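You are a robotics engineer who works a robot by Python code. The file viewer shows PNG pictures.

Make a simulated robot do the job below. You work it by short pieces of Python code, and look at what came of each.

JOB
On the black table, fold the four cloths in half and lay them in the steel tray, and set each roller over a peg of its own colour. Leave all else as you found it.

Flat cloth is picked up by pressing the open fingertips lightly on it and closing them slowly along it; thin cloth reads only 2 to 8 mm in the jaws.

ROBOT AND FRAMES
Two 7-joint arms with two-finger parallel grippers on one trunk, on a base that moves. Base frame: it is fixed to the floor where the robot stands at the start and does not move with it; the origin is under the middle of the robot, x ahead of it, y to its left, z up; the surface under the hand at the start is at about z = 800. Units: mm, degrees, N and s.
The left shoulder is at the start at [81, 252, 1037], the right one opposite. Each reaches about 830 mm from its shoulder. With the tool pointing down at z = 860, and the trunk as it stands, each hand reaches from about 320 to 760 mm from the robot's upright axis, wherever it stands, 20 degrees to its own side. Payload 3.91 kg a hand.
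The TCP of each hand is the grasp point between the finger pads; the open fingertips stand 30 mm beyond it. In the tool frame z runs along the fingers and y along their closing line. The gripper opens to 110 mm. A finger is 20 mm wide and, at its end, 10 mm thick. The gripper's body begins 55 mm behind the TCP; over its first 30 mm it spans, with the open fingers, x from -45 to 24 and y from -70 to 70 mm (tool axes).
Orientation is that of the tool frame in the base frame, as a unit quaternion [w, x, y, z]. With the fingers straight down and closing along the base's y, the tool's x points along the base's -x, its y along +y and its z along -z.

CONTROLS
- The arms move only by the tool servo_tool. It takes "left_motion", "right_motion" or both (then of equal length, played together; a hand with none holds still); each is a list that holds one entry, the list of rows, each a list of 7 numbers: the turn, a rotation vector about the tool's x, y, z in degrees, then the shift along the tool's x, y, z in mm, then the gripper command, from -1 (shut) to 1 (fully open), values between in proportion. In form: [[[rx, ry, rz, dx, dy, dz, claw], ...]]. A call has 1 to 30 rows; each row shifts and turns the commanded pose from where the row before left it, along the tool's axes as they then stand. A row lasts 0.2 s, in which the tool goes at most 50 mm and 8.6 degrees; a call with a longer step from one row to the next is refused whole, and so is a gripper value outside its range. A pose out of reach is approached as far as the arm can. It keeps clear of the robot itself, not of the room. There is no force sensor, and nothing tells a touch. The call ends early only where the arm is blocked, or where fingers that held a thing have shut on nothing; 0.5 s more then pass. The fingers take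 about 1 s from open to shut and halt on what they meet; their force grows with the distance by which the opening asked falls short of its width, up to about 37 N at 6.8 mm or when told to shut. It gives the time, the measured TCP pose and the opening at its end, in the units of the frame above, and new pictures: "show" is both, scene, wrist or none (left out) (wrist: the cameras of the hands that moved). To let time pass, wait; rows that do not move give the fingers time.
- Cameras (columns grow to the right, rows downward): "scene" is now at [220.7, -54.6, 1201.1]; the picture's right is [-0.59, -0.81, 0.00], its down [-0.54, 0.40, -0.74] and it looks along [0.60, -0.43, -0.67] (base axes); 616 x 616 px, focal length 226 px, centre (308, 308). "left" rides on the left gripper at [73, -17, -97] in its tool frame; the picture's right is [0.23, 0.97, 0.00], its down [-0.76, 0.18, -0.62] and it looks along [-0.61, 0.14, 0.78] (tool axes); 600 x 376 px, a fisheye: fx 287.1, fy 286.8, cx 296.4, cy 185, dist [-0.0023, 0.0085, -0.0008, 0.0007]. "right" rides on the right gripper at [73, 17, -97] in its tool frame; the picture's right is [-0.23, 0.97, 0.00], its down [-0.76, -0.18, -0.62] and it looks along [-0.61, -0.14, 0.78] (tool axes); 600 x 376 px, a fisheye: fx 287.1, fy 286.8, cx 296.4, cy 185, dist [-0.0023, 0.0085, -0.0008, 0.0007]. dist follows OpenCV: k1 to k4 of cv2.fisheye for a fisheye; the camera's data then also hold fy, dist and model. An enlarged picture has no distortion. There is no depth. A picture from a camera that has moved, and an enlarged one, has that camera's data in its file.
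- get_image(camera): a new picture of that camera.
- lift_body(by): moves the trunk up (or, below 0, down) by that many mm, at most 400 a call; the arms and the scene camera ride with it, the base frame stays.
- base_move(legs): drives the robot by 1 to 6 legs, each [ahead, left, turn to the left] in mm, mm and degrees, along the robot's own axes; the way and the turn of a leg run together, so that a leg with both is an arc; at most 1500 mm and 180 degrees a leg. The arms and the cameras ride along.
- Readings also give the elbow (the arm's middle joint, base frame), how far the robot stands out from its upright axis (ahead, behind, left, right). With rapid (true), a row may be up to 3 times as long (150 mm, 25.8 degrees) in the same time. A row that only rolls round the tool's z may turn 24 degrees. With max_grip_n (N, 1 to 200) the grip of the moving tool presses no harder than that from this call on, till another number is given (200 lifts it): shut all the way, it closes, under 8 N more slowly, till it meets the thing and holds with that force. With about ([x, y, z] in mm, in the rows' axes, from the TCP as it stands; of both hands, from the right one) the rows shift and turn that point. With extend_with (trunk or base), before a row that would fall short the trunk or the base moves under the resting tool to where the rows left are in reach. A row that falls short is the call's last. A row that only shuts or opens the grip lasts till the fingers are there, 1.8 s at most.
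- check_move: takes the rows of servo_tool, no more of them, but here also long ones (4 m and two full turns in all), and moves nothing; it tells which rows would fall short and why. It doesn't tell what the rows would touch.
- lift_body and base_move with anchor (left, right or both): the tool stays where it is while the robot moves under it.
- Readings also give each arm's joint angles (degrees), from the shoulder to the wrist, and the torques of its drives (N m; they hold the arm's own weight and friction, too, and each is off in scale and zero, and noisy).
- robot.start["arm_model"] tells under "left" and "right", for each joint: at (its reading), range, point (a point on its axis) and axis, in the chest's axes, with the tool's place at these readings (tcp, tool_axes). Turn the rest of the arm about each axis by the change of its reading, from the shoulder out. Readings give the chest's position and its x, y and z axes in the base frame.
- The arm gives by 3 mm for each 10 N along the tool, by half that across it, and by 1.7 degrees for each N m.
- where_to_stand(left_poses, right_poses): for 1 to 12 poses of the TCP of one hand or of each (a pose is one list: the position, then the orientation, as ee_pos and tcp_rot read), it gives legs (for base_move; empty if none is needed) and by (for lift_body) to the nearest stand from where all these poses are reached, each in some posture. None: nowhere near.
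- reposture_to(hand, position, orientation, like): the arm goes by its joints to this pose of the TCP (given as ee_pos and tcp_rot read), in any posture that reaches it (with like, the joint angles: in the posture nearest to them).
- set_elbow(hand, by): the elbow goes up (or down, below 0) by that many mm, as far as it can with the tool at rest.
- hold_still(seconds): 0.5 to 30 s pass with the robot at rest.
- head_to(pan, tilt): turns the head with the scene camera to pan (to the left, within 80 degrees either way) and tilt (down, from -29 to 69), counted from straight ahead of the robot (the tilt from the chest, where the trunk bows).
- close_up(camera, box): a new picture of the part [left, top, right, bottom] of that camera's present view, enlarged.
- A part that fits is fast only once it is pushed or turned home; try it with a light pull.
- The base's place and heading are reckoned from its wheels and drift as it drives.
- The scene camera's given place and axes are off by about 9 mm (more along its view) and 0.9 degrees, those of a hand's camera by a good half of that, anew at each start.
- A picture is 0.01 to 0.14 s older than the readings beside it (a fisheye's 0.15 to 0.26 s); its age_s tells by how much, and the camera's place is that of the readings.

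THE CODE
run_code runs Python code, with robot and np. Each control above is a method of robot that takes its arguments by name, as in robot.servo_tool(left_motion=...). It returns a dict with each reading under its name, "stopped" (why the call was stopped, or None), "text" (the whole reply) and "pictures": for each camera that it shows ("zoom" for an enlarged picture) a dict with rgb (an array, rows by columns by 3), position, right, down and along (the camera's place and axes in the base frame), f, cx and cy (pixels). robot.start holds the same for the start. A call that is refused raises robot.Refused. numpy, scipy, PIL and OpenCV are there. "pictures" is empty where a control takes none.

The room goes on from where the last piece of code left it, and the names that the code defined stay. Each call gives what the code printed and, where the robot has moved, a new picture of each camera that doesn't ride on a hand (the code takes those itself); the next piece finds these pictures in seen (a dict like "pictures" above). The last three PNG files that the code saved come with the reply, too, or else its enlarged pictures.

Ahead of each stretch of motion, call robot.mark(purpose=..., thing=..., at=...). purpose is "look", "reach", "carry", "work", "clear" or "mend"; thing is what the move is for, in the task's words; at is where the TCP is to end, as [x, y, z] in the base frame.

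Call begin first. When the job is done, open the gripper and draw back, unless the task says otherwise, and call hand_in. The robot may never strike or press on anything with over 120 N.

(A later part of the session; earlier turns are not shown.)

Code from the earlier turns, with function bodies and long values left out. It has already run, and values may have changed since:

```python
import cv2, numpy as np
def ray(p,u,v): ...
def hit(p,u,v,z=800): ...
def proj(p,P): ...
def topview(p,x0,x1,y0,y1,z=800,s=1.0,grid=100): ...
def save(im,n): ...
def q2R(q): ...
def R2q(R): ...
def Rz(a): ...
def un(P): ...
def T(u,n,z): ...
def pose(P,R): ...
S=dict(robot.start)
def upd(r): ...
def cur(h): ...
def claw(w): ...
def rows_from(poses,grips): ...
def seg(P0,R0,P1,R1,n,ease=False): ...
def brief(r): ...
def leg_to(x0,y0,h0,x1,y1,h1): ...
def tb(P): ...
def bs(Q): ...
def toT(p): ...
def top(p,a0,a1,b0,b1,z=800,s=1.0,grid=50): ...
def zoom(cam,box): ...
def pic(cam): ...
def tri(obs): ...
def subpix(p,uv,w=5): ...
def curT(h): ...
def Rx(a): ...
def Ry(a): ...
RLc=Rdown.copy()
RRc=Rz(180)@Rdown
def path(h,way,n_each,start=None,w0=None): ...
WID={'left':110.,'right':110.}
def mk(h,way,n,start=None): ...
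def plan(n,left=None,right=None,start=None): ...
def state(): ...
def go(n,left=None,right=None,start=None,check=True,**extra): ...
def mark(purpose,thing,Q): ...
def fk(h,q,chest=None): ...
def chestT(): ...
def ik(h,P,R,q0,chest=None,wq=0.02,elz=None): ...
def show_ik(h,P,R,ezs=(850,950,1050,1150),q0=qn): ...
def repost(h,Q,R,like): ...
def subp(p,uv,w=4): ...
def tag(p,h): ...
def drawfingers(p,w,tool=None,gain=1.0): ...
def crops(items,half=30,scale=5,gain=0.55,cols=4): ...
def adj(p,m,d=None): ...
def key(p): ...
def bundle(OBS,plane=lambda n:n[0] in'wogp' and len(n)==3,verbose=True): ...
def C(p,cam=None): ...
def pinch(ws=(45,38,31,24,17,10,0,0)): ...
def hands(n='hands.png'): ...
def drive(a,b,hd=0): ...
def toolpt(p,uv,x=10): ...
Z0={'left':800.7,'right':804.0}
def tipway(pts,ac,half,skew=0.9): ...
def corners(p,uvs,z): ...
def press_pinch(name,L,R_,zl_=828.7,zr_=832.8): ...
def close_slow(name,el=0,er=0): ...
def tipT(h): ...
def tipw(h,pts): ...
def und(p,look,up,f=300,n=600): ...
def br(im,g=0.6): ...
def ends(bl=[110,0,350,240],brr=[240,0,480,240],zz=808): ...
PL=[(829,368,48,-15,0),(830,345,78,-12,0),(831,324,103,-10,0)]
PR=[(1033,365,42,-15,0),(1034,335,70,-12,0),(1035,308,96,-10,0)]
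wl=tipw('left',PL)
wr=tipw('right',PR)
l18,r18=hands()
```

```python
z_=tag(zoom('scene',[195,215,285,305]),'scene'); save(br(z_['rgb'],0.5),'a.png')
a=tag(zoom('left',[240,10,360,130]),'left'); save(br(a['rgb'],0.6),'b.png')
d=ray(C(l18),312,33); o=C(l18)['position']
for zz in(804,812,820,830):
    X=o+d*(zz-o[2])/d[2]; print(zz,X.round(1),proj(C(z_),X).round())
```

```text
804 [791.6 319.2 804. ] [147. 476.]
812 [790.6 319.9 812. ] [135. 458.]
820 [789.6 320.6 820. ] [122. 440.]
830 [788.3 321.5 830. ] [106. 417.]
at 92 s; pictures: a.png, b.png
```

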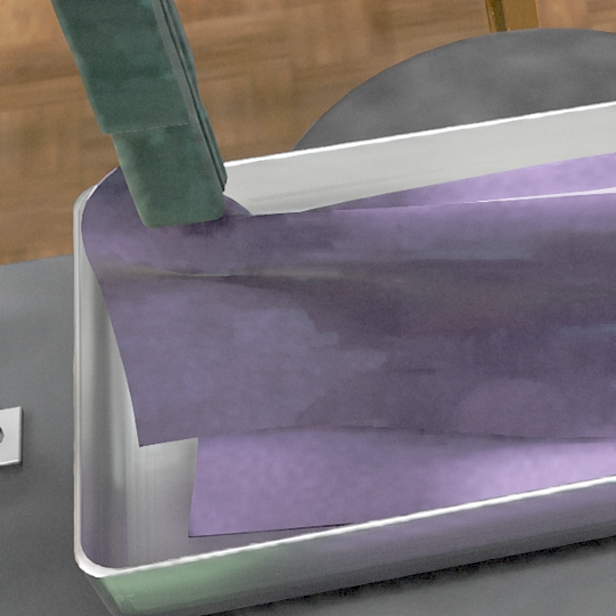

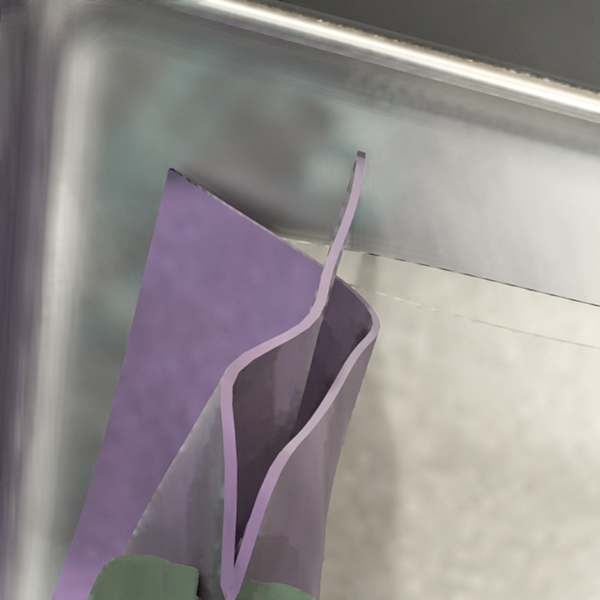

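```python
PL=[(833,308,114,-14,0),(834,296,116,-18,0)]
PR=[(1037,306,98,-14,0),(1038,304,99,-18,0)]
wl=tipw('left',PL); wr=tipw('right',PR)
mark('mend','purple cloth',wl[-1][0])
r=go([2,2],left=wl,right=wr)
l19,r19=hands()
ends([150,0,350,200],[250,0,450,200])
z_=tag(zoom('scene',[195,190,365,310]),'scene'); save(br(z_['rgb'],0.5),'b.png')
```

```text
left [833.9 305.3 945.4] x [-1.    -0.     0.001] z [-0.001 -0.309 -0.951] w 2.6 q [135.0, 15.2, -91.5, 72.4, 115.5, -103.7, -29.0] elb [ 589.  179. 1096.]
  right [1037.8  313.3  931.5] x [ 1.     0.006 -0.003] z [-0.001 -0.311 -0.95 ] w 2.9 q [132.9, 23.9, -90.8, 75.8, 112.0, -105.8, -36.4] elb [1258.  157. 1083.]
  base [ 893.7 -232.3] -1.2 chest [ 894. -166. 1045.] t 93.4 stopped None
at 94 s; pictures: scene, a.png, top.png, b.png
```

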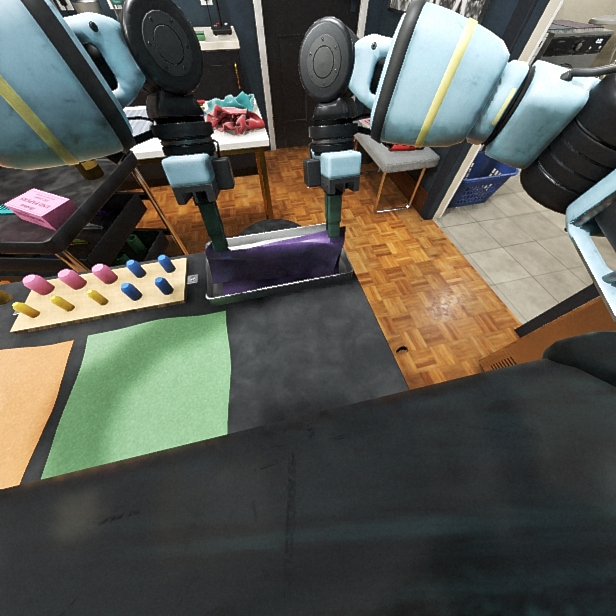

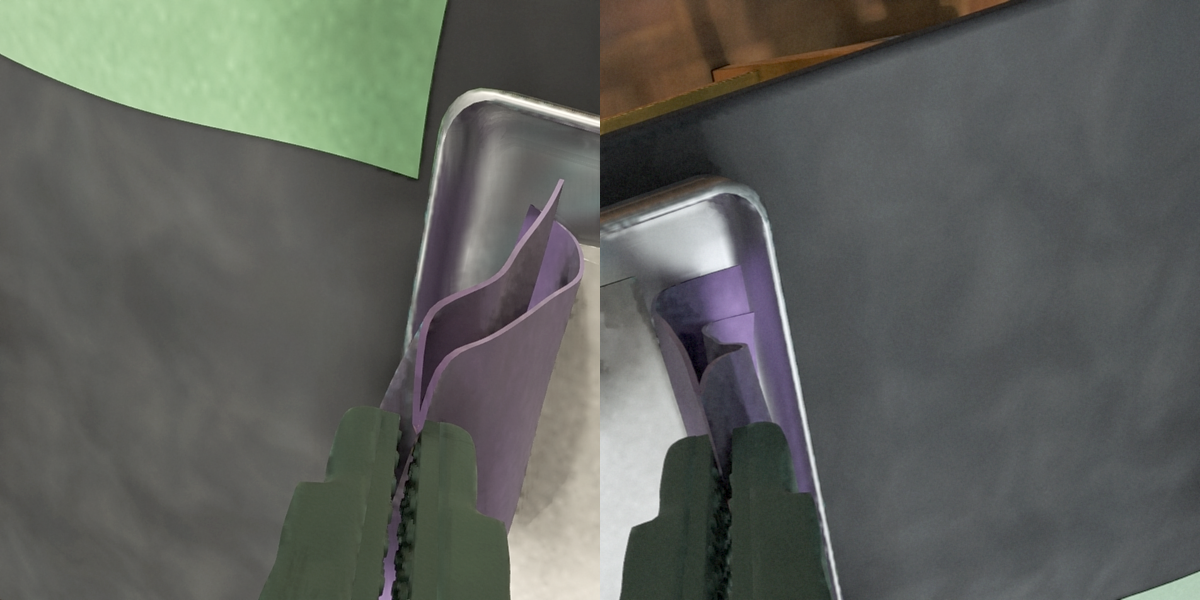

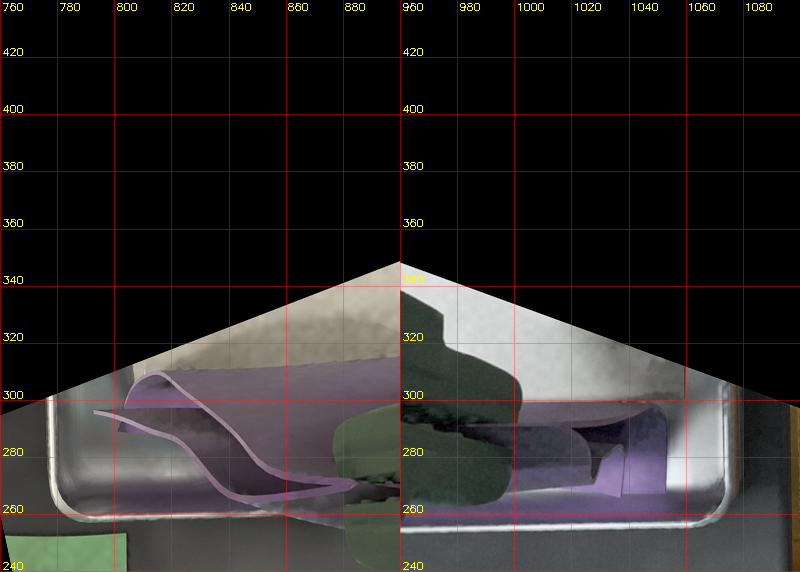

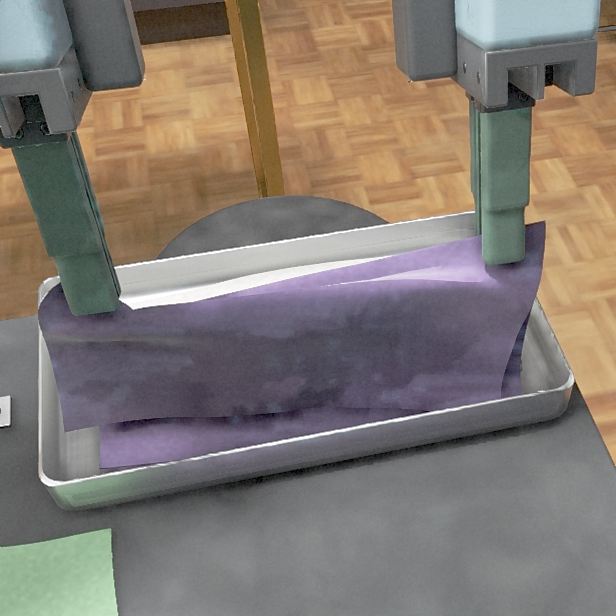

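```python
PL=[(835,290,106,-14,0),(836,291,95,-10,0),(836,304,92,-10,0),(836,317,84,-11,0),(835,332,70,-13,0),(834,348,54,-15,0),(833,364,38,-17,0),(833,377,25,-18,0),(833,382,20,-18,0)]
PR=[(1039,305,97,-14,0),(1040,308,94,-10,0),(1040,314,89,-10,0),(1040,323,81,-11,0),(1039,335,68,-13,0),(1038,349,53,-15,0),(1037,363,37,-17,0),(1037,376,24,-18,0),(1037,382,18,-18,0)]
wl=tipw('left',PL); wr=tipw('right',PR)
mark('carry','purple cloth',wr[-1][0])
r=go([1,2,2,1,1,1,1,1,1],left=wl,right=wr)
l20,r20=hands()
ends()
z_=tag(zoom('scene',[195,190,365,310]),'scene'); save(br(z_['rgb'],0.6),'b.png')
```

```text
left [833.1 391.  848.8] x [-1.     0.008  0.002] z [-0.005 -0.313 -0.95 ] w 2.6 q [124.9, 0.8, -94.5, 37.2, 105.2, -102.8, -52.2] elb [ 672.  188. 1037.]
  right [1037.4  391.6  850.7] x [ 1.    -0.005  0.005] z [ 0.004 -0.304 -0.953] w 2.9 q [124.9, 10.9, -93.1, 46.0, 102.7, -103.4, -54.5] elb [1184.  179. 1038.]
  base [ 893.7 -232.3] -1.2 chest [ 893. -166. 1045.] t 96.3 stopped None
at 96 s; pictures: scene, a.png, top.png, b.png
```

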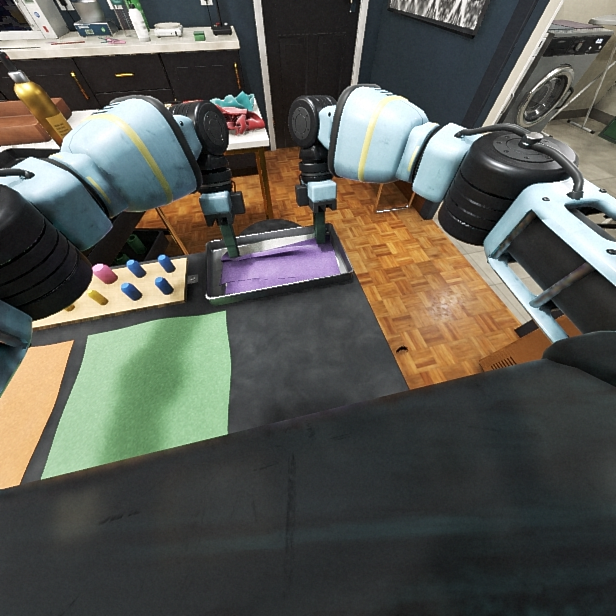

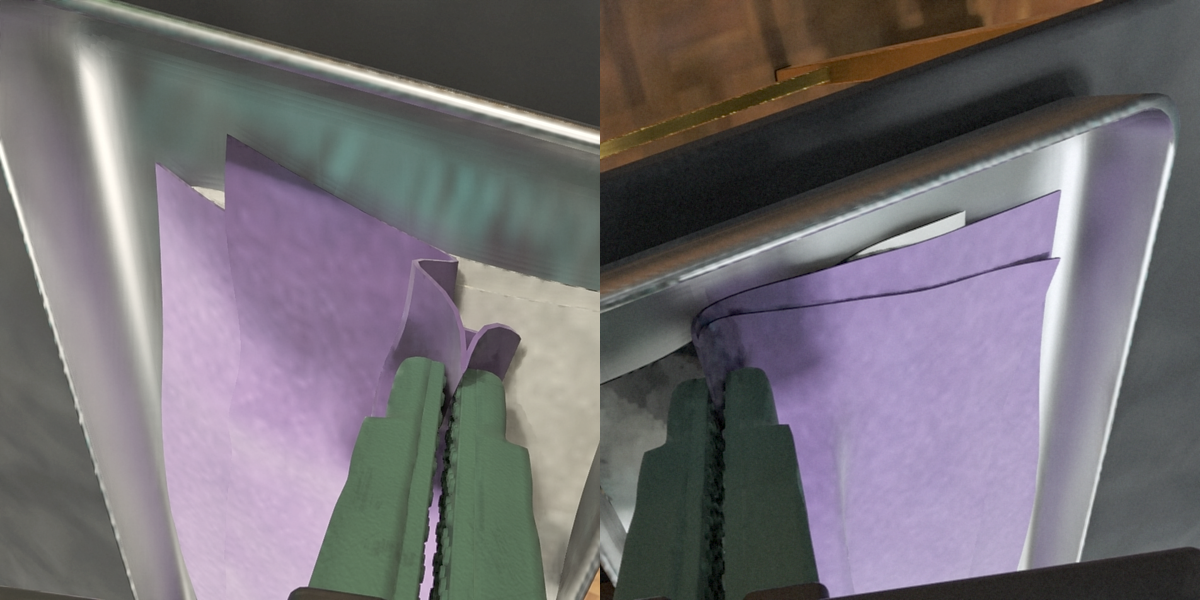

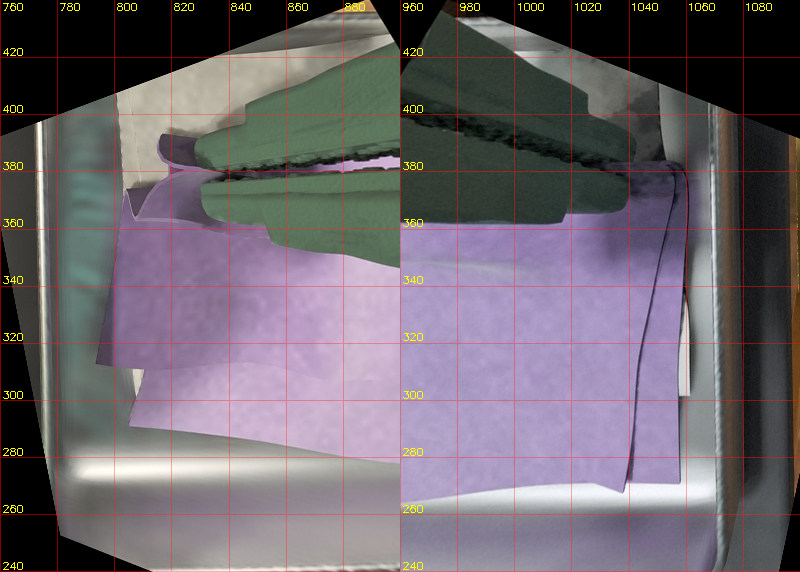

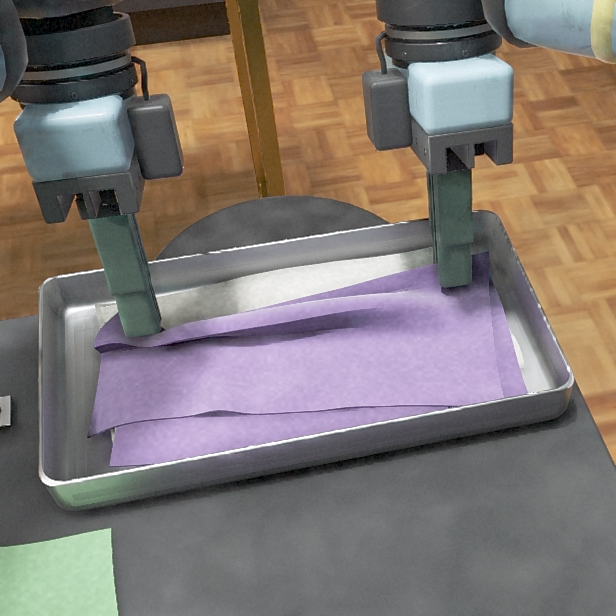

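```python
PL=[(834,350,64,-14,0),(836,305,132,-6,0),(838,272,124,0,0),(840,235,97,5,0),(842,203,75,9,0),(843,172,53,12,0),(843,148,29,15,0),(843,133,12,15,0)]
PR=[(1038,348,60,-14,0),(1040,300,124,-6,0),(1042,268,120,0,0),(1044,230,98,5,0),(1046,195,77,9,0),(1047,160,52,12,0),(1047,136,28,15,0),(1047,122,12,15,0)]
wl=tipw('left',PL); wr=tipw('right',PR)
mark('mend','purple cloth',wr[-1][0])
r=go([2,3,2,2,2,2,2,2],left=wl,right=wr)
l21,r21=hands()
save(br(np.hstack([top(C(l21),780,950,60,300,z=803,s=0.35,grid=20),top(C(r21),940,1110,60,300,z=805,s=0.35,grid=20)]),0.7),'top.png')
z_=tag(zoom('scene',[190,210,410,430]),'scene'); save(br(z_['rgb'],0.7),'b.png')
```

```text
NOT MOVED: right hand would fall short: row 15, 16, 17 (row 15: joint 4 at its end (1 is at the shoulder); short by 3.0 mm and 0.0 degrees; the last pose is in reach with the trunk moved by 100.0 mm; with extend_with the robot looks for a place from which the rows are in reach)
at 96 s; pictures: scene, hands.png, top.png, b.png
```

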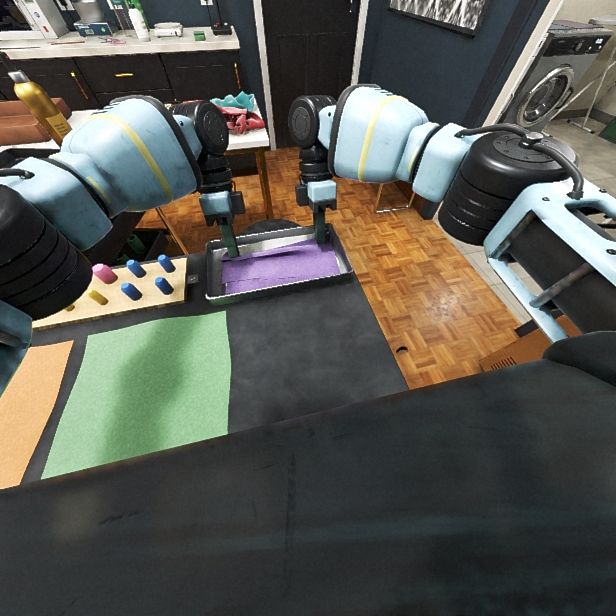

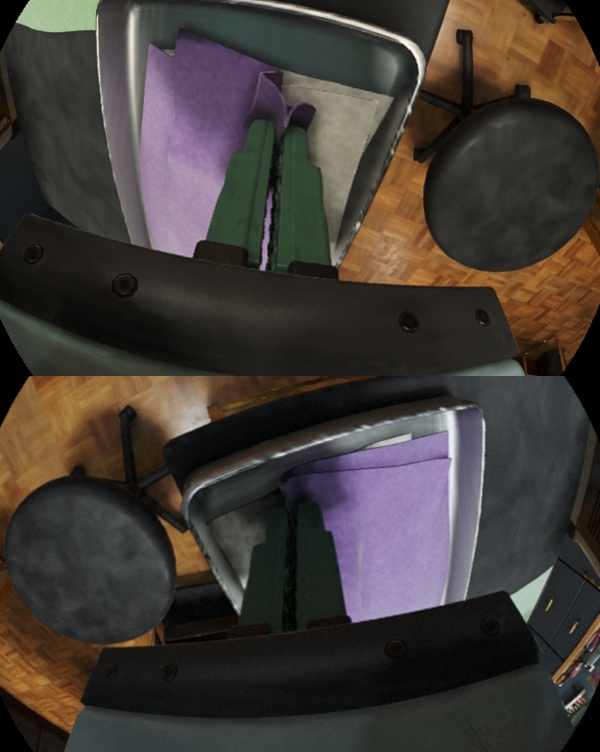

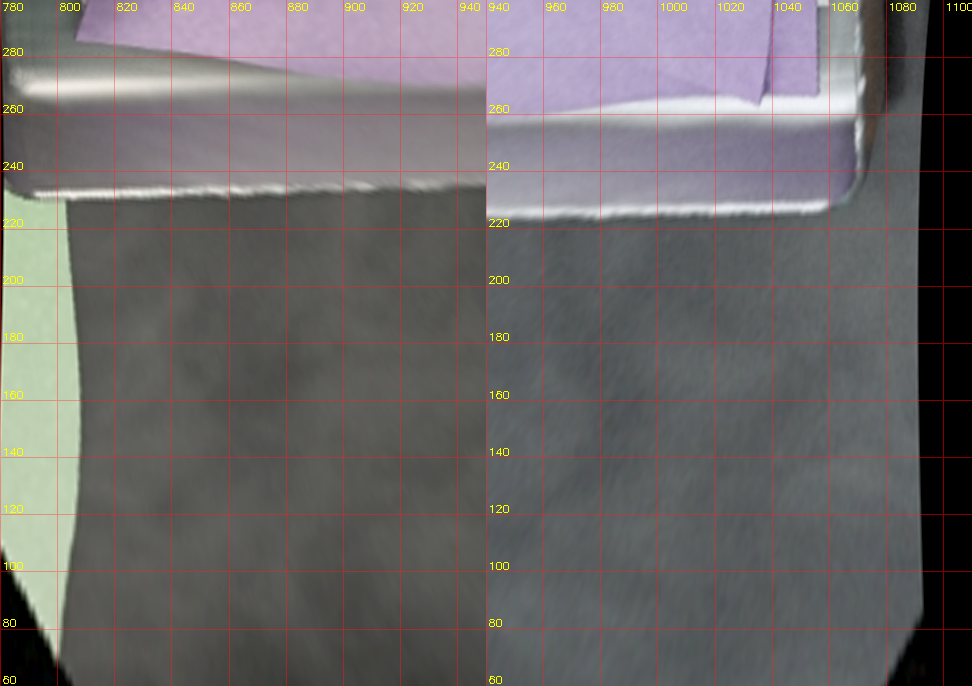

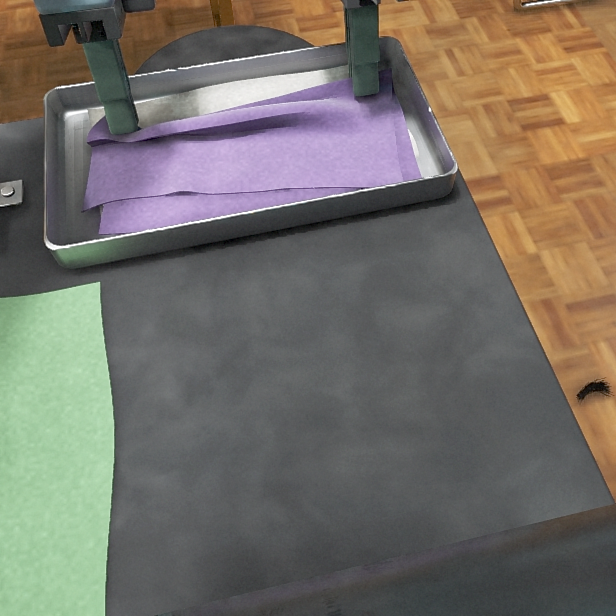

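```python
cp,cR=chestT()
for db in(-65,-80):
    ch=(cp+[0,db,0],cR); print('base b',-232+db)
    for nm,h,P,R in[('lay',"right",*tipw('right',[(1047,122,12,15,0)])[0][:2]),
                    ('unfoldR','right',*tipw('right',[(1060,0,8,0,0)])[0][:2]),
                    ('unfoldL','left',np.array([850,-5,840.]),Rz(90)@RLc),
                    ('unfoldL2','left',np.array([850,-5,840.]),RLc),
                    ('farL','left',*tipw('left',[(826,455,125,28,0)])[0][:2]),
                    ('farR','right',*tipw('right',[(1030,455,125,28,0)])[0][:2]),
                    ('greenL','left',np.array([580,125,832.]),RLc),('greenR','right',np.array([784,125,834.]),RRc)]:
        q,e,el=ik(h,P,R,np.array([128,20,-88,100,95,-90,0.]),chest=ch,wq=0.005,elz=1060); print('  ',nm,q.round(),round(e,1),el.round())
```

```text
base b -297
   lay [131.  43. -98. 135.  76. -85.   3.] 0.0 [1353.   42. 1060.]
   unfoldR [131.  44. -97. 143.  95. -86.   8.] 12.0 [1357.   39. 1060.]
   unfoldL [129.  19. -95. 137.  91. -84. 118.] 0.0 [ 567.  114. 1060.]
   unfoldL2 [129.  19. -95. 137.  91. -84.  28.] 0.0 [ 567.  114. 1060.]
   farL [127.   8. -79.  54.  66. -82. -44.] 0.0 [ 628.  123. 1060.]
   farR [127.  15. -79.  58.  68. -81. -48.] 0.0 [1209.  109. 1060.]
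   greenL [ 139.   70. -109.  127.   91.  -83.  -33.] 0.0 [ 341.  -67. 1060.]
   greenR [129.  -5. -97.  89.  95. -83.   3.] 0.0 [1090.  110. 1060.]
base b -312
   lay [131.  42. -98. 132.  76. -84.   0.] 0.0 [1352.   28. 1060.]
   unfoldR [131.  45. -97. 143.  93. -85.   7.] 5.6 [1363.   19. 1060.]
   unfoldL [129.  20. -95. 135.  91. -84. 115.] 0.0 [ 561.   98. 1060.]
   unfoldL2 [129.  20. -95. 135.  91. -84.  25.] 0.0 [ 561.   98. 1060.]
   farL [127.   5. -77.  47.  65. -81. -48.] 0.0 [ 646.  108. 1060.]
   farR [127.  12. -77.  51.  67. -80. -52.] 0.0 [1192.   97. 1060.]
   greenL [ 138.   68. -108.  124.   91.  -83.  -35.] 0.0 [ 346.  -72. 1060.]
   greenR [129.  -6. -97.  86.  96. -83.  -0.] 0.0 [1089.   95. 1060.]
at 96 s; pictures: none, as the robot has not moved
```

```python
mark('mend','purple cloth',wr[-1][0])
r=go([2,3],left=wl[:2],right=wr[:2])
x,y,h=S['robot x, y, heading']; Bq=bs([895,-315,0])
r=upd(robot.base_move(legs=[leg_to(x,y,h,Bq[0],Bq[1],h)],anchor='both')); state()
r=go([2,2,2,2,2,2],left=wl[2:],right=wr[2:])
l21,r21=hands()
save(br(np.hstack([top(C(l21),780,950,60,300,z=803,s=0.35,grid=20),top(C(r21),940,1110,60,300,z=805,s=0.35,grid=20)]),0.7),'top.png')
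z_=tag(zoom('scene',[190,160,410,380]),'scene'); save(br(z_['rgb'],0.7),'b.png')
```

```text
left [836.2 307.9 962.7] x [-1.    -0.003 -0.004] z [ 0.004 -0.099 -0.995] w 2.6 q [138.4, 18.2, -91.1, 81.7, 108.5, -97.5, -24.3] elb [ 572.  171. 1116.]
  right [1040.6  303.7  958.1] x [ 1.     0.005 -0.001] z [-0.001 -0.104 -0.995] w 2.9 q [136.6, 29.1, -89.2, 88.3, 106.2, -100.3, -30.4] elb [1286.  142. 1103.]
  base [ 893.7 -232.3] -1.2 chest [ 893. -166. 1046.] t 97.8 stopped None
  left [838.5 308.8 961.9] x [-1.    -0.001 -0.002] z [ 0.002 -0.1   -0.995] w 2.6 q [136.1, 7.7, -91.3, 53.4, 103.9, -101.4, -42.1] elb [ 635.  100. 1106.]
  right [1042.4  304.   958.1] x [ 1.     0.003 -0.002] z [-0.002 -0.109 -0.994] w 2.9 q [134.8, 17.8, -89.3, 61.2, 101.6, -103.1, -46.5] elb [1227.   83. 1097.]
  base [ 893.4 -312.5] -1.0 chest [ 896. -248. 1046.] t 100.2 stopped None
  left [843.  124.7 842.1] x [-1.    -0.     0.003] z [-0.003  0.257 -0.966] w 2.6 q [131.4, 24.5, -99.9, 122.1, 77.6, -83.0, 10.0] elb [ 539.   88. 1074.]
  right [1046.5  113.8  845.3] x [ 1.    -0.     0.005] z [ 0.005  0.26  -0.966] w 2.9 q [127.9, 41.6, -96.2, 131.6, 74.9, -85.5, 0.0] elb [1352.   28. 1053.]
  base [ 893.3 -312.7] -1.0 chest [ 895. -249. 1048.] t 103.1 stopped None
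at 103 s; pictures: scene, hands.png, top.png, b.png
```

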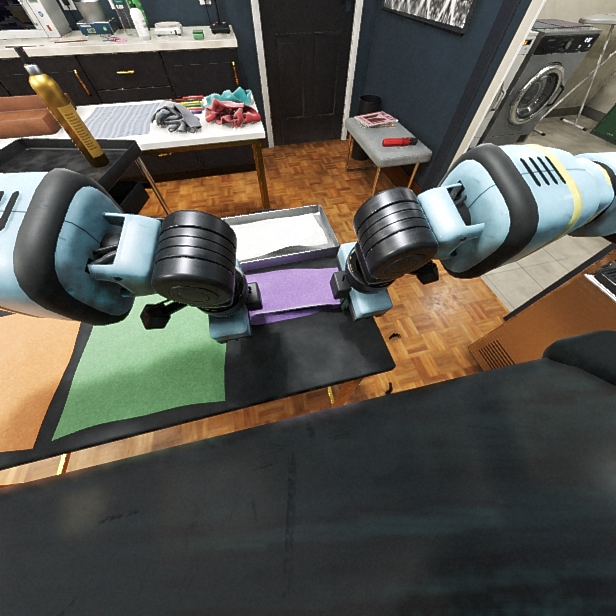

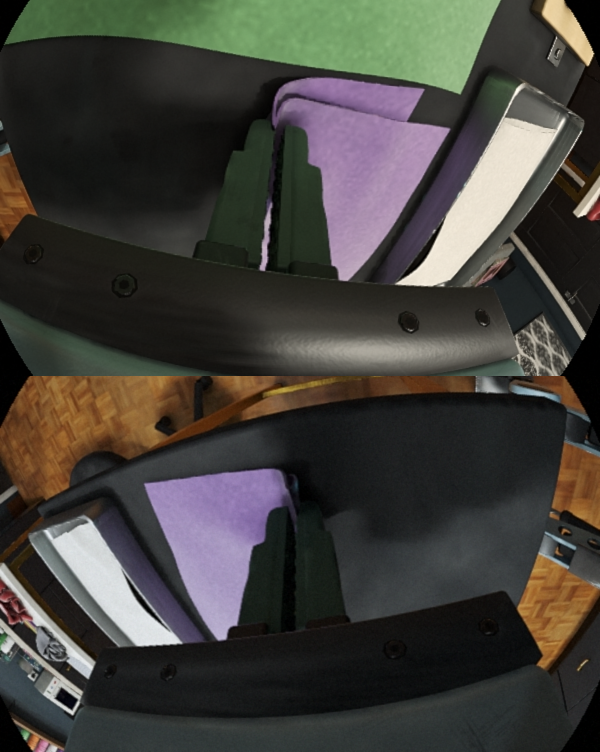

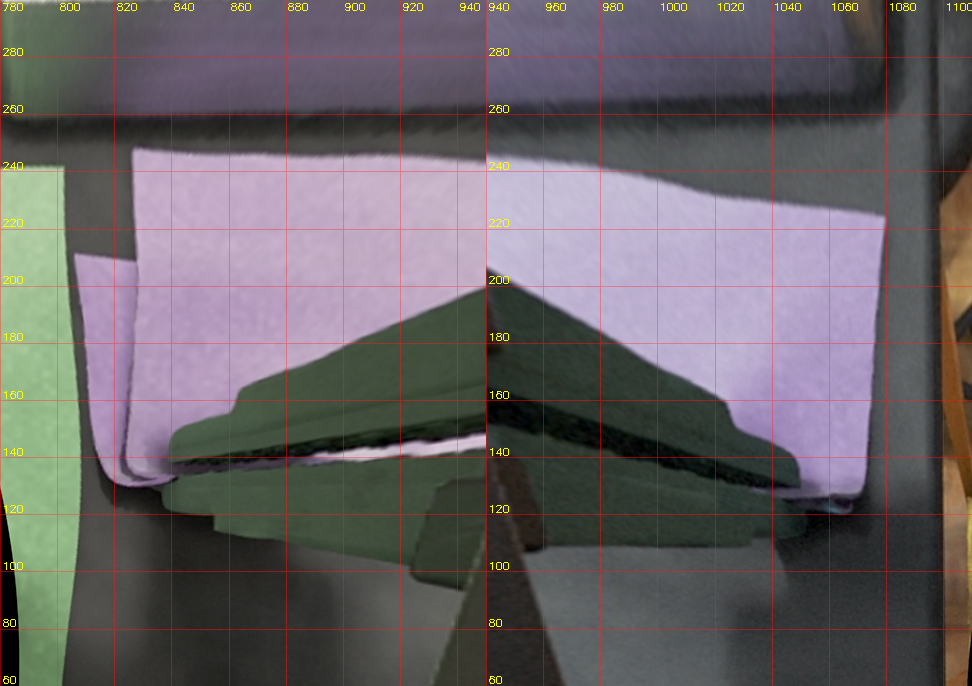

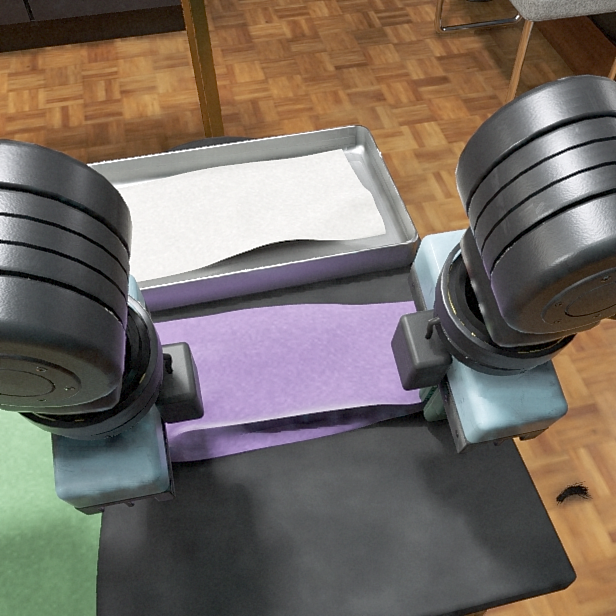

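```python
RLy=Rz(90)@RLc
wl=tipw('left',[(843,133,13,15,16),(843,133,14,15,16),(843,127,40,15,18)])
wr=tipw('right',[(1047,122,13,15,16),(1047,122,14,15,16),(1047,116,40,15,18)])
wl+=[(np.array([850,165,893.]),Rx(8)@Rz(38)@RLc,30),(np.array([860,228,880.]),RLy,42)]
wr+=[(np.array([1058,150,893.]),Rx(8)@RRc,28),(np.array([1075,200,880.]),RRc,36)]
mark('mend','purple cloth',wr[-1][0])
r=go([2,1,2,5,7],left=wl,right=wr)
l22,r22=hands()
a=tag(zoom('left',[150,0,450,300]),'left'); b=tag(zoom('right',[150,0,450,300]),'right')
save(br(np.hstack([top(C(a),780,950,60,300,z=803,s=0.35,grid=20),top(C(b),940,1110,60,300,z=805,s=0.35,grid=20)]),0.7),'top.png')
z_=tag(zoom('scene',[190,160,410,380]),'scene'); save(br(z_['rgb'],0.7),'b.png')
```

```text
left [859.7 228.1 880.3] x [ 0.003 -1.    -0.002] z [ 0.001  0.002 -1.   ] w 41.6 q [131.9, 17.3, -95.0, 87.4, 97.7, -87.8, 70.8] elb [ 579.   99. 1078.]
  right [1075.8  199.9  879.2] x [ 1.     0.001 -0.005] z [-0.005 -0.003 -1.   ] w 34.6 q [129.3, 38.9, -91.1, 103.5, 95.0, -91.0, -26.6] elb [1338.   37. 1060.]
  base [ 893.3 -312.6] -1.0 chest [ 895. -248. 1046.] t 107.0 stopped None
at 107 s; pictures: scene, hands.png, top.png, b.png
```

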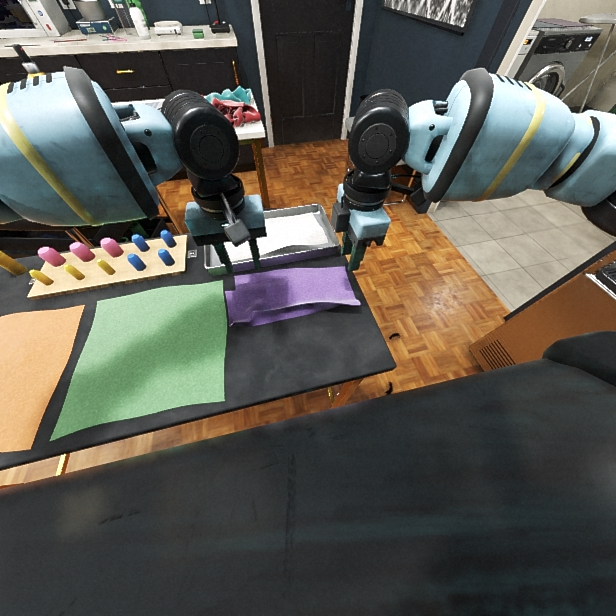

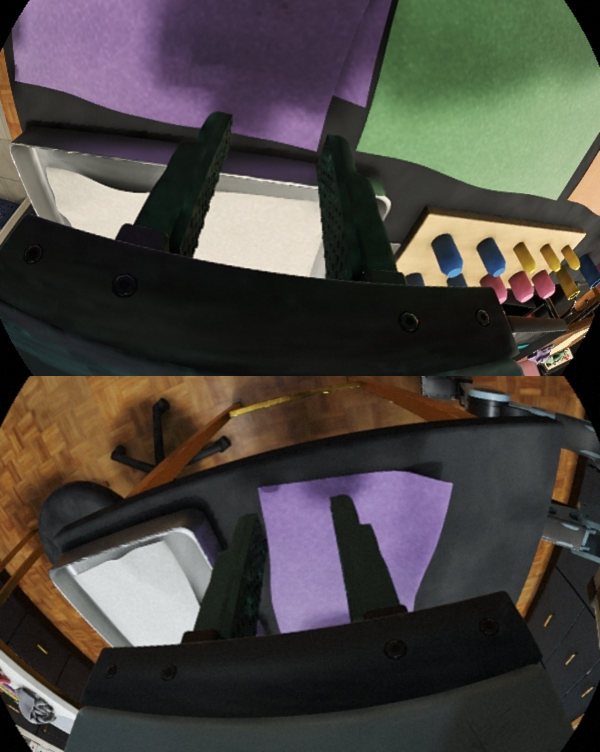

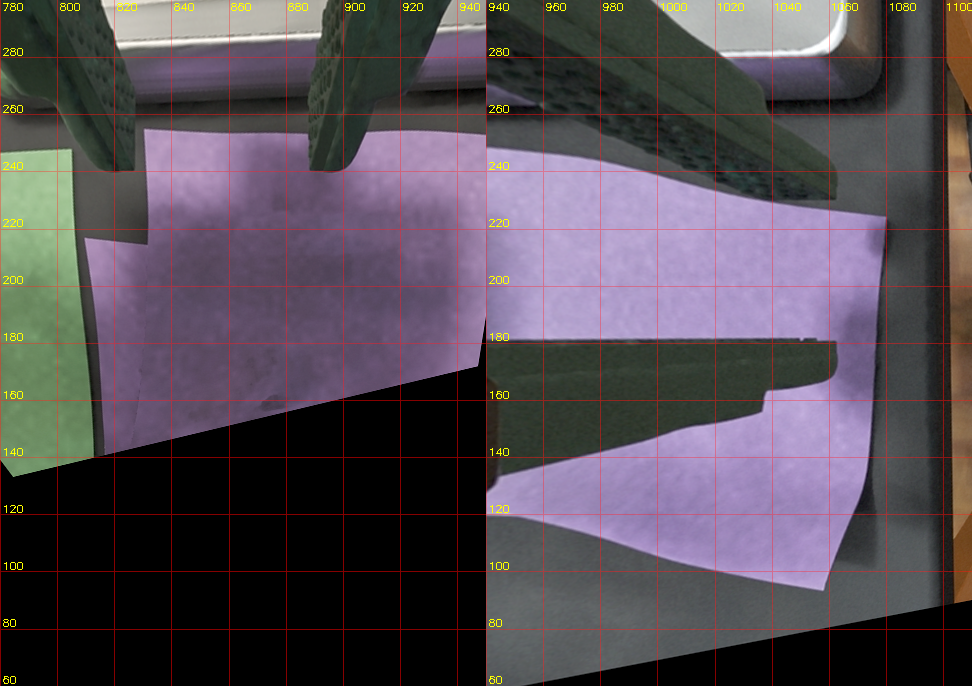

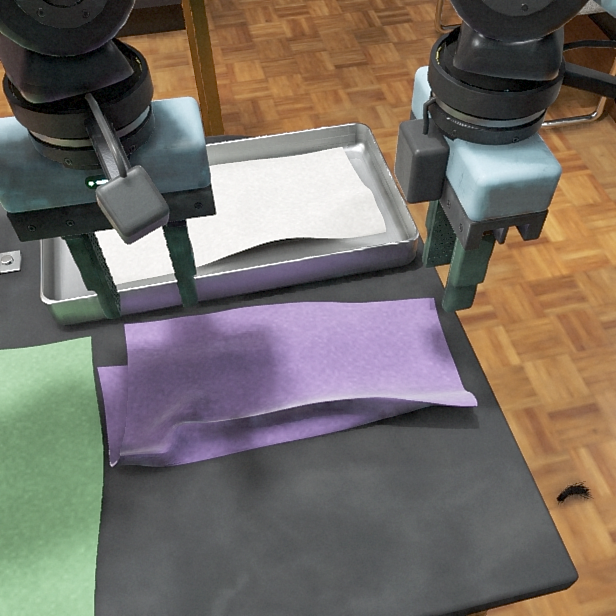

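```python
b2=tag(zoom('right',[240,80,400,240]),'right')
def enh(im,lo=None):
    g=cv2.GaussianBlur(im.astype(np.float32).mean(2),(0,0),3); m=im[...,2].astype(int)-im[...,1]>25
    lo,hi=np.percentile(g[m],[2,98]); return np.clip((g-lo)/(hi-lo)*255,0,255).astype(np.uint8)
t1=top(C(b2),1000,1100,140,250,z=806,s=0.2,grid=0); t2=top(C(z_),1000,1100,140,250,z=804,s=0.2,grid=0)
save(np.hstack([enh(t1),enh(t2)]),'a.png')
```

```text
at 107 s; pictures: a.png
```

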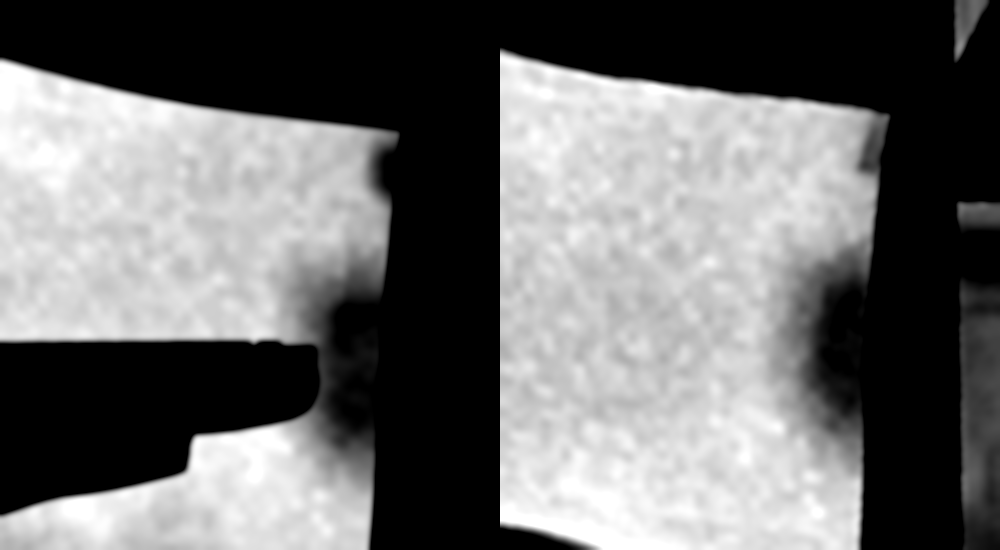

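```python
mark('mend','purple cloth',(1075,199,832))
r=go([2,3],left=[((865,237,842),RLy,42),((865,237,828),RLy,42)],right=[((1075,199,845),RRc,35),((1075,199,832),RRc,35)])
l23,r23=hands('b.png')
dl=curT('left')[0][2]-828; dr=curT('right')[0][2]-832; print(dl,dr)
if 1.5<dl<6 and 1.5<dr<6:
    n=6
    rl=[[0,0,0,*(RLy.T@np.array([19/n,0,0])),claw(w)] for w in(36,30,24,18,12,0)]+[[0,0,0,0,0,0,-1]]
    rr=[[0,0,0,*(RRc.T@np.array([0,-15/n,0])),claw(w)] for w in(31,26,21,16,12,0)]+[[0,0,0,0,0,0,-1]]
    r=upd(robot.servo_tool(left_motion=[np.array(rl).tolist()],right_motion=[np.array(rr).tolist()])); WID['left']=WID['right']=0.; state()
l24,r24=hands()
z_=tag(zoom('scene',[190,160,410,380]),'scene'); save(br(z_['rgb'],0.7),'a.png')
```

```text
left [865.1 236.8 832.2] x [-0.002 -1.    -0.007] z [ 0.004  0.007 -1.   ] w 41.6 q [127.0, 15.8, -96.8, 84.8, 93.3, -84.1, 69.7] elb [ 588.  102. 1050.]
  right [1074.5  199.2  837. ] x [ 1.    -0.001 -0.   ] z [-0.     0.002 -1.   ] w 34.6 q [125.9, 38.6, -94.2, 103.8, 90.9, -86.7, -26.0] elb [1337.   39. 1043.]
  base [ 893.3 -312.7] -1.0 chest [ 895. -249. 1046.] t 108.3 stopped None
4.199999999999932 4.999999999999886
  left [882.  236.8 832.5] x [-0.003 -1.    -0.002] z [-0.003  0.002 -1.   ] w 3.8 q [126.7, 12.7, -96.4, 82.1, 93.4, -84.9, 69.9] elb [ 606.  105. 1048.]
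  right [1073.1  187.   837. ] x [ 1.    -0.002 -0.003] z [-0.003  0.016 -1.   ] w 2.2 q [125.8, 39.9, -94.0, 107.5, 90.0, -86.4, -23.5] elb [1344.   34. 1043.]
  base [ 893.3 -312.6] -1.0 chest [ 895. -249. 1046.] t 110.0 stopped None
at 110 s; pictures: scene, b.png, hands.png, a.png
```

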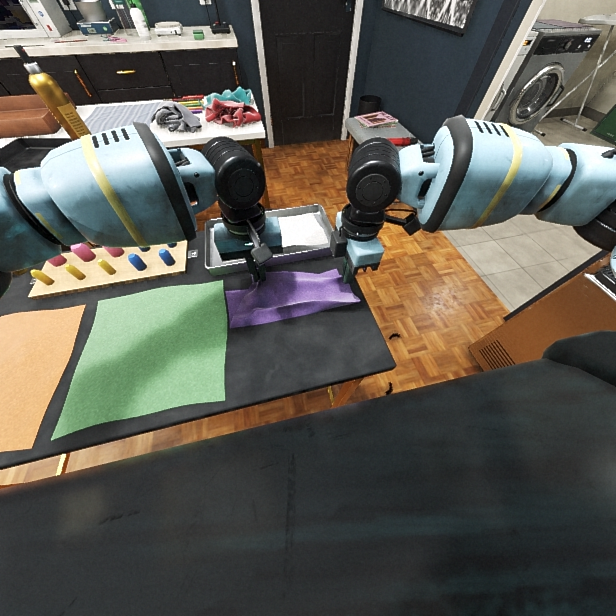

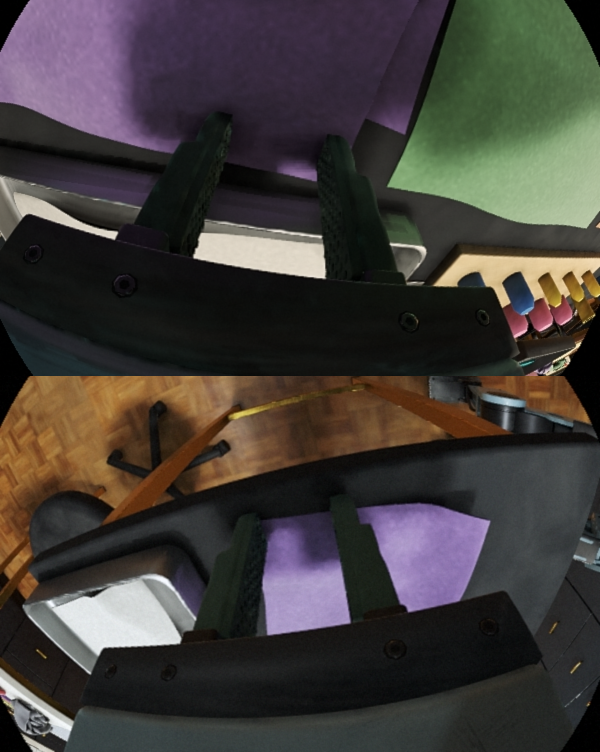

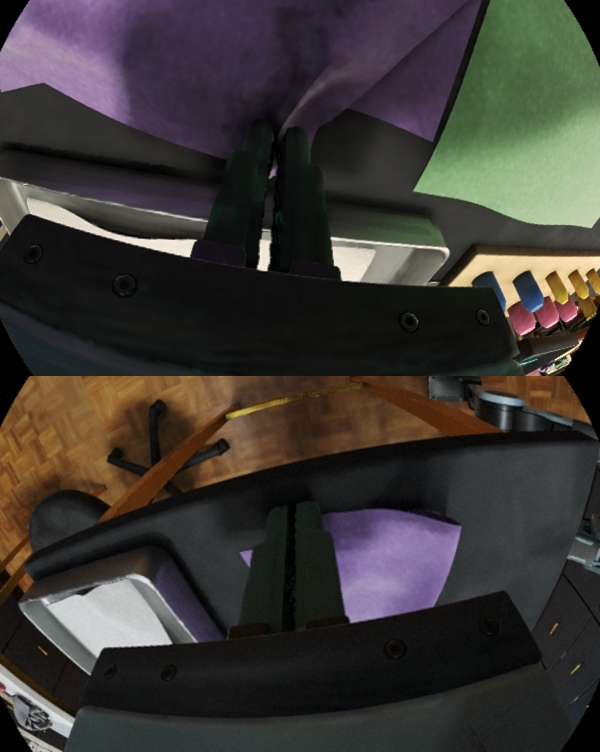

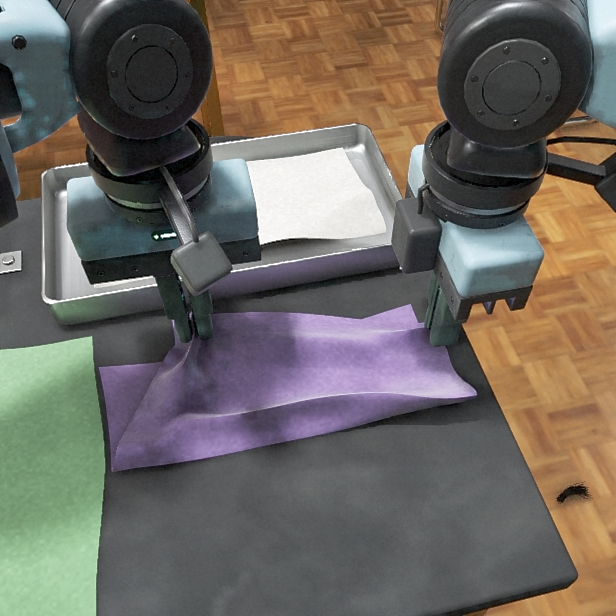

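```python
def tw(h,pts,R0):
    w=[]
    for a_,b_,h_,t_,w_ in pts:
        R=Rx(t_)@R0; w.append((np.array([a_,b_,Z0[h]+h_])-30*R[:,2],R,w_))
    return w
wl=tw('left',[(882,222,45,0,0),(880,175,115,3,0),(878,135,190,6,0),(877,115,255,8,0)],RLy)
wr=tw('right',[(1072,180,40,0,0),(1070,152,100,3,0),(1068,128,168,6,0),(1066,115,231,8,0)],RRc)
mark('mend','purple cloth',wr[-1][0])
r=go([2,3,3,3],left=wl,right=wr)
l25,r25=hands()
```

```text
NOT MOVED: left hand would fall short: row 10, 11 (row 10: the arm would meet the robot's body; short by 10.0 mm and 0.0 degrees; the last pose is in reach with the trunk moved by 50.0 mm; with extend_with the robot looks for a place from which the rows are in reach)
at 110 s; pictures: scene, hands.png
```

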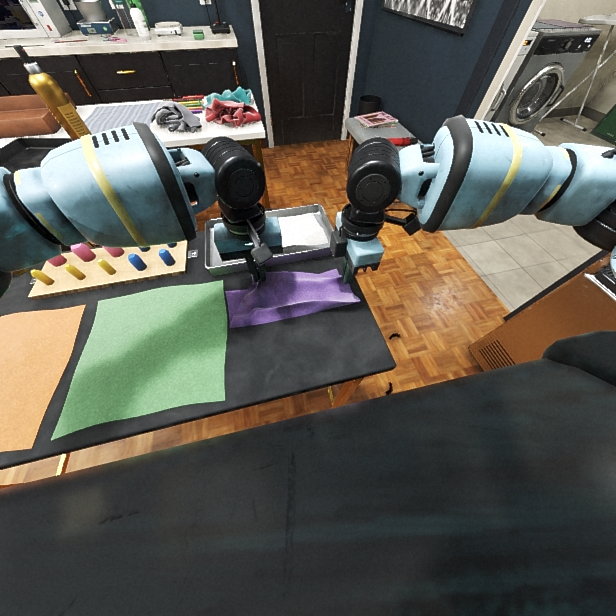

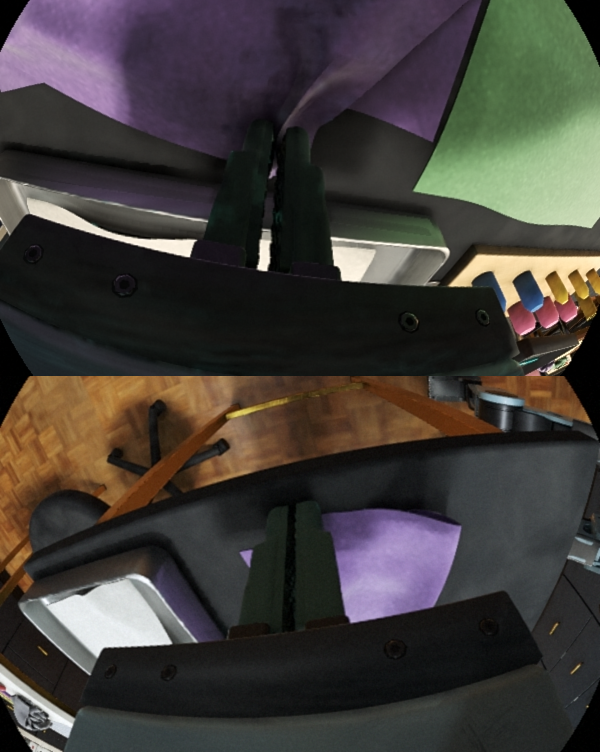

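```python
for bb in(125,135,150):
    wl=tw('left',[(882,222,45,0,0),(880,180,115,0,0),(878,bb+12,190,0,0),(877,bb,255,0,0)],RLy)
    wr=tw('right',[(1072,180,40,0,0),(1070,160,100,0,0),(1068,bb+6,168,0,0),(1066,bb,231,0,0)],RRc)
    t=robot.check_move(**plan([2,3,3,3],left=wl,right=wr))['text']; print(bb,t)
    if 'every row' in t: break
if 'every row' in t:
    mark('mend','purple cloth',wr[-1][0])
    r=go([2,3,3,3],left=wl,right=wr)
l25,r25=hands()
```

```text
125 every row is in reach
  left [ 877.7  125.  1081.8] x [-0.003 -1.     0.004] z [ 0.002 -0.004 -1.   ] w 2.9 q [146.6, 15.2, -76.2, 93.0, 114.3, -107.1, 85.2] elb [ 591.   75. 1169.]
  right [1066.1  125.1 1060.9] x [1.    0.004 0.001] z [ 0.001 -0.014 -1.   ] w 2.6 q [148.1, 38.3, -81.7, 106.6, 116.5, -106.4, -17.6] elb [1335.   13. 1154.]
  base [ 893.3 -312.7] -1.0 chest [ 895. -248. 1046.] t 113.0 stopped None
at 113 s; pictures: scene, hands.png
```

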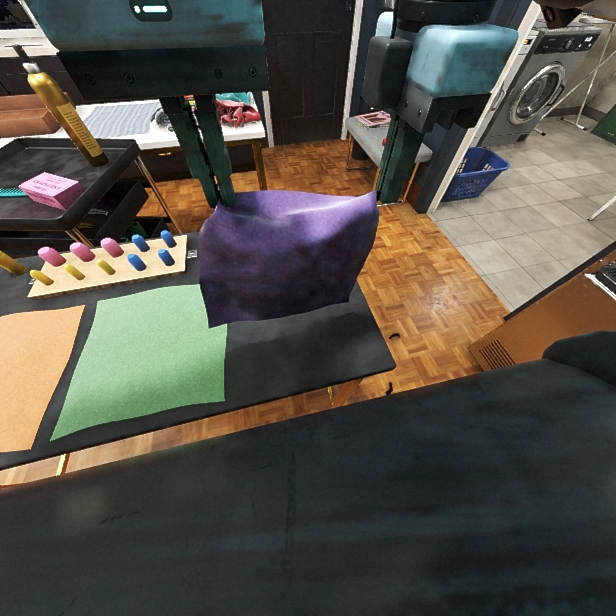

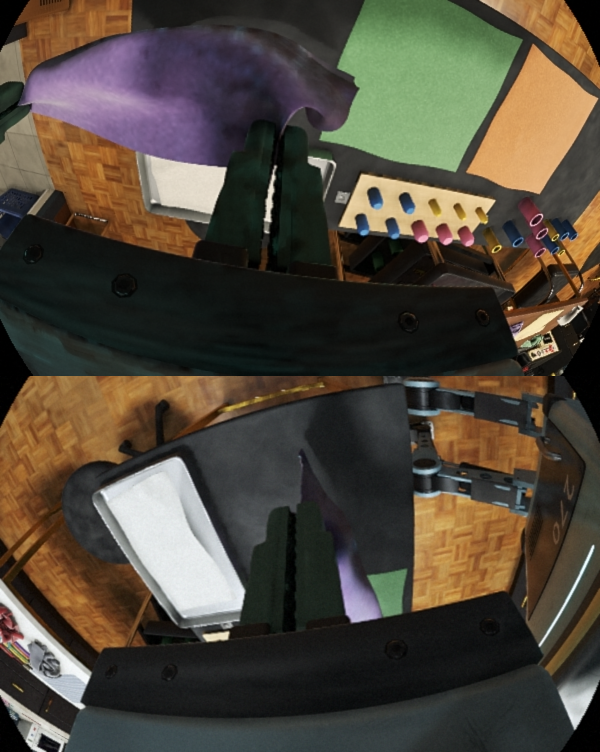

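```python
s25=tag(pic('scene'),'scene')
for nm,a,p,b in[('L',(209,328),l25,(358,89)),('R',(349,302),r25,(301,76))]:
    X,e=tri([(C(s25),a),(C(p),b)]); print(nm,X.round(1),e,'from tip',(X-tipT(p['cam'])).round(1))
z_=tag(zoom('scene',[170,160,410,400]),'scene'); save(br(z_['rgb'],0.6),'a.png')
```

```text
L [756.  176.8 735. ] [0.7, 0.7] from tip [-121.8   51.9 -316.8]
R [1044.3  120.2  830. ] [4.4, 4.4] from tip [ -21.8   -4.5 -200.9]
at 116 s; pictures: a.png
```

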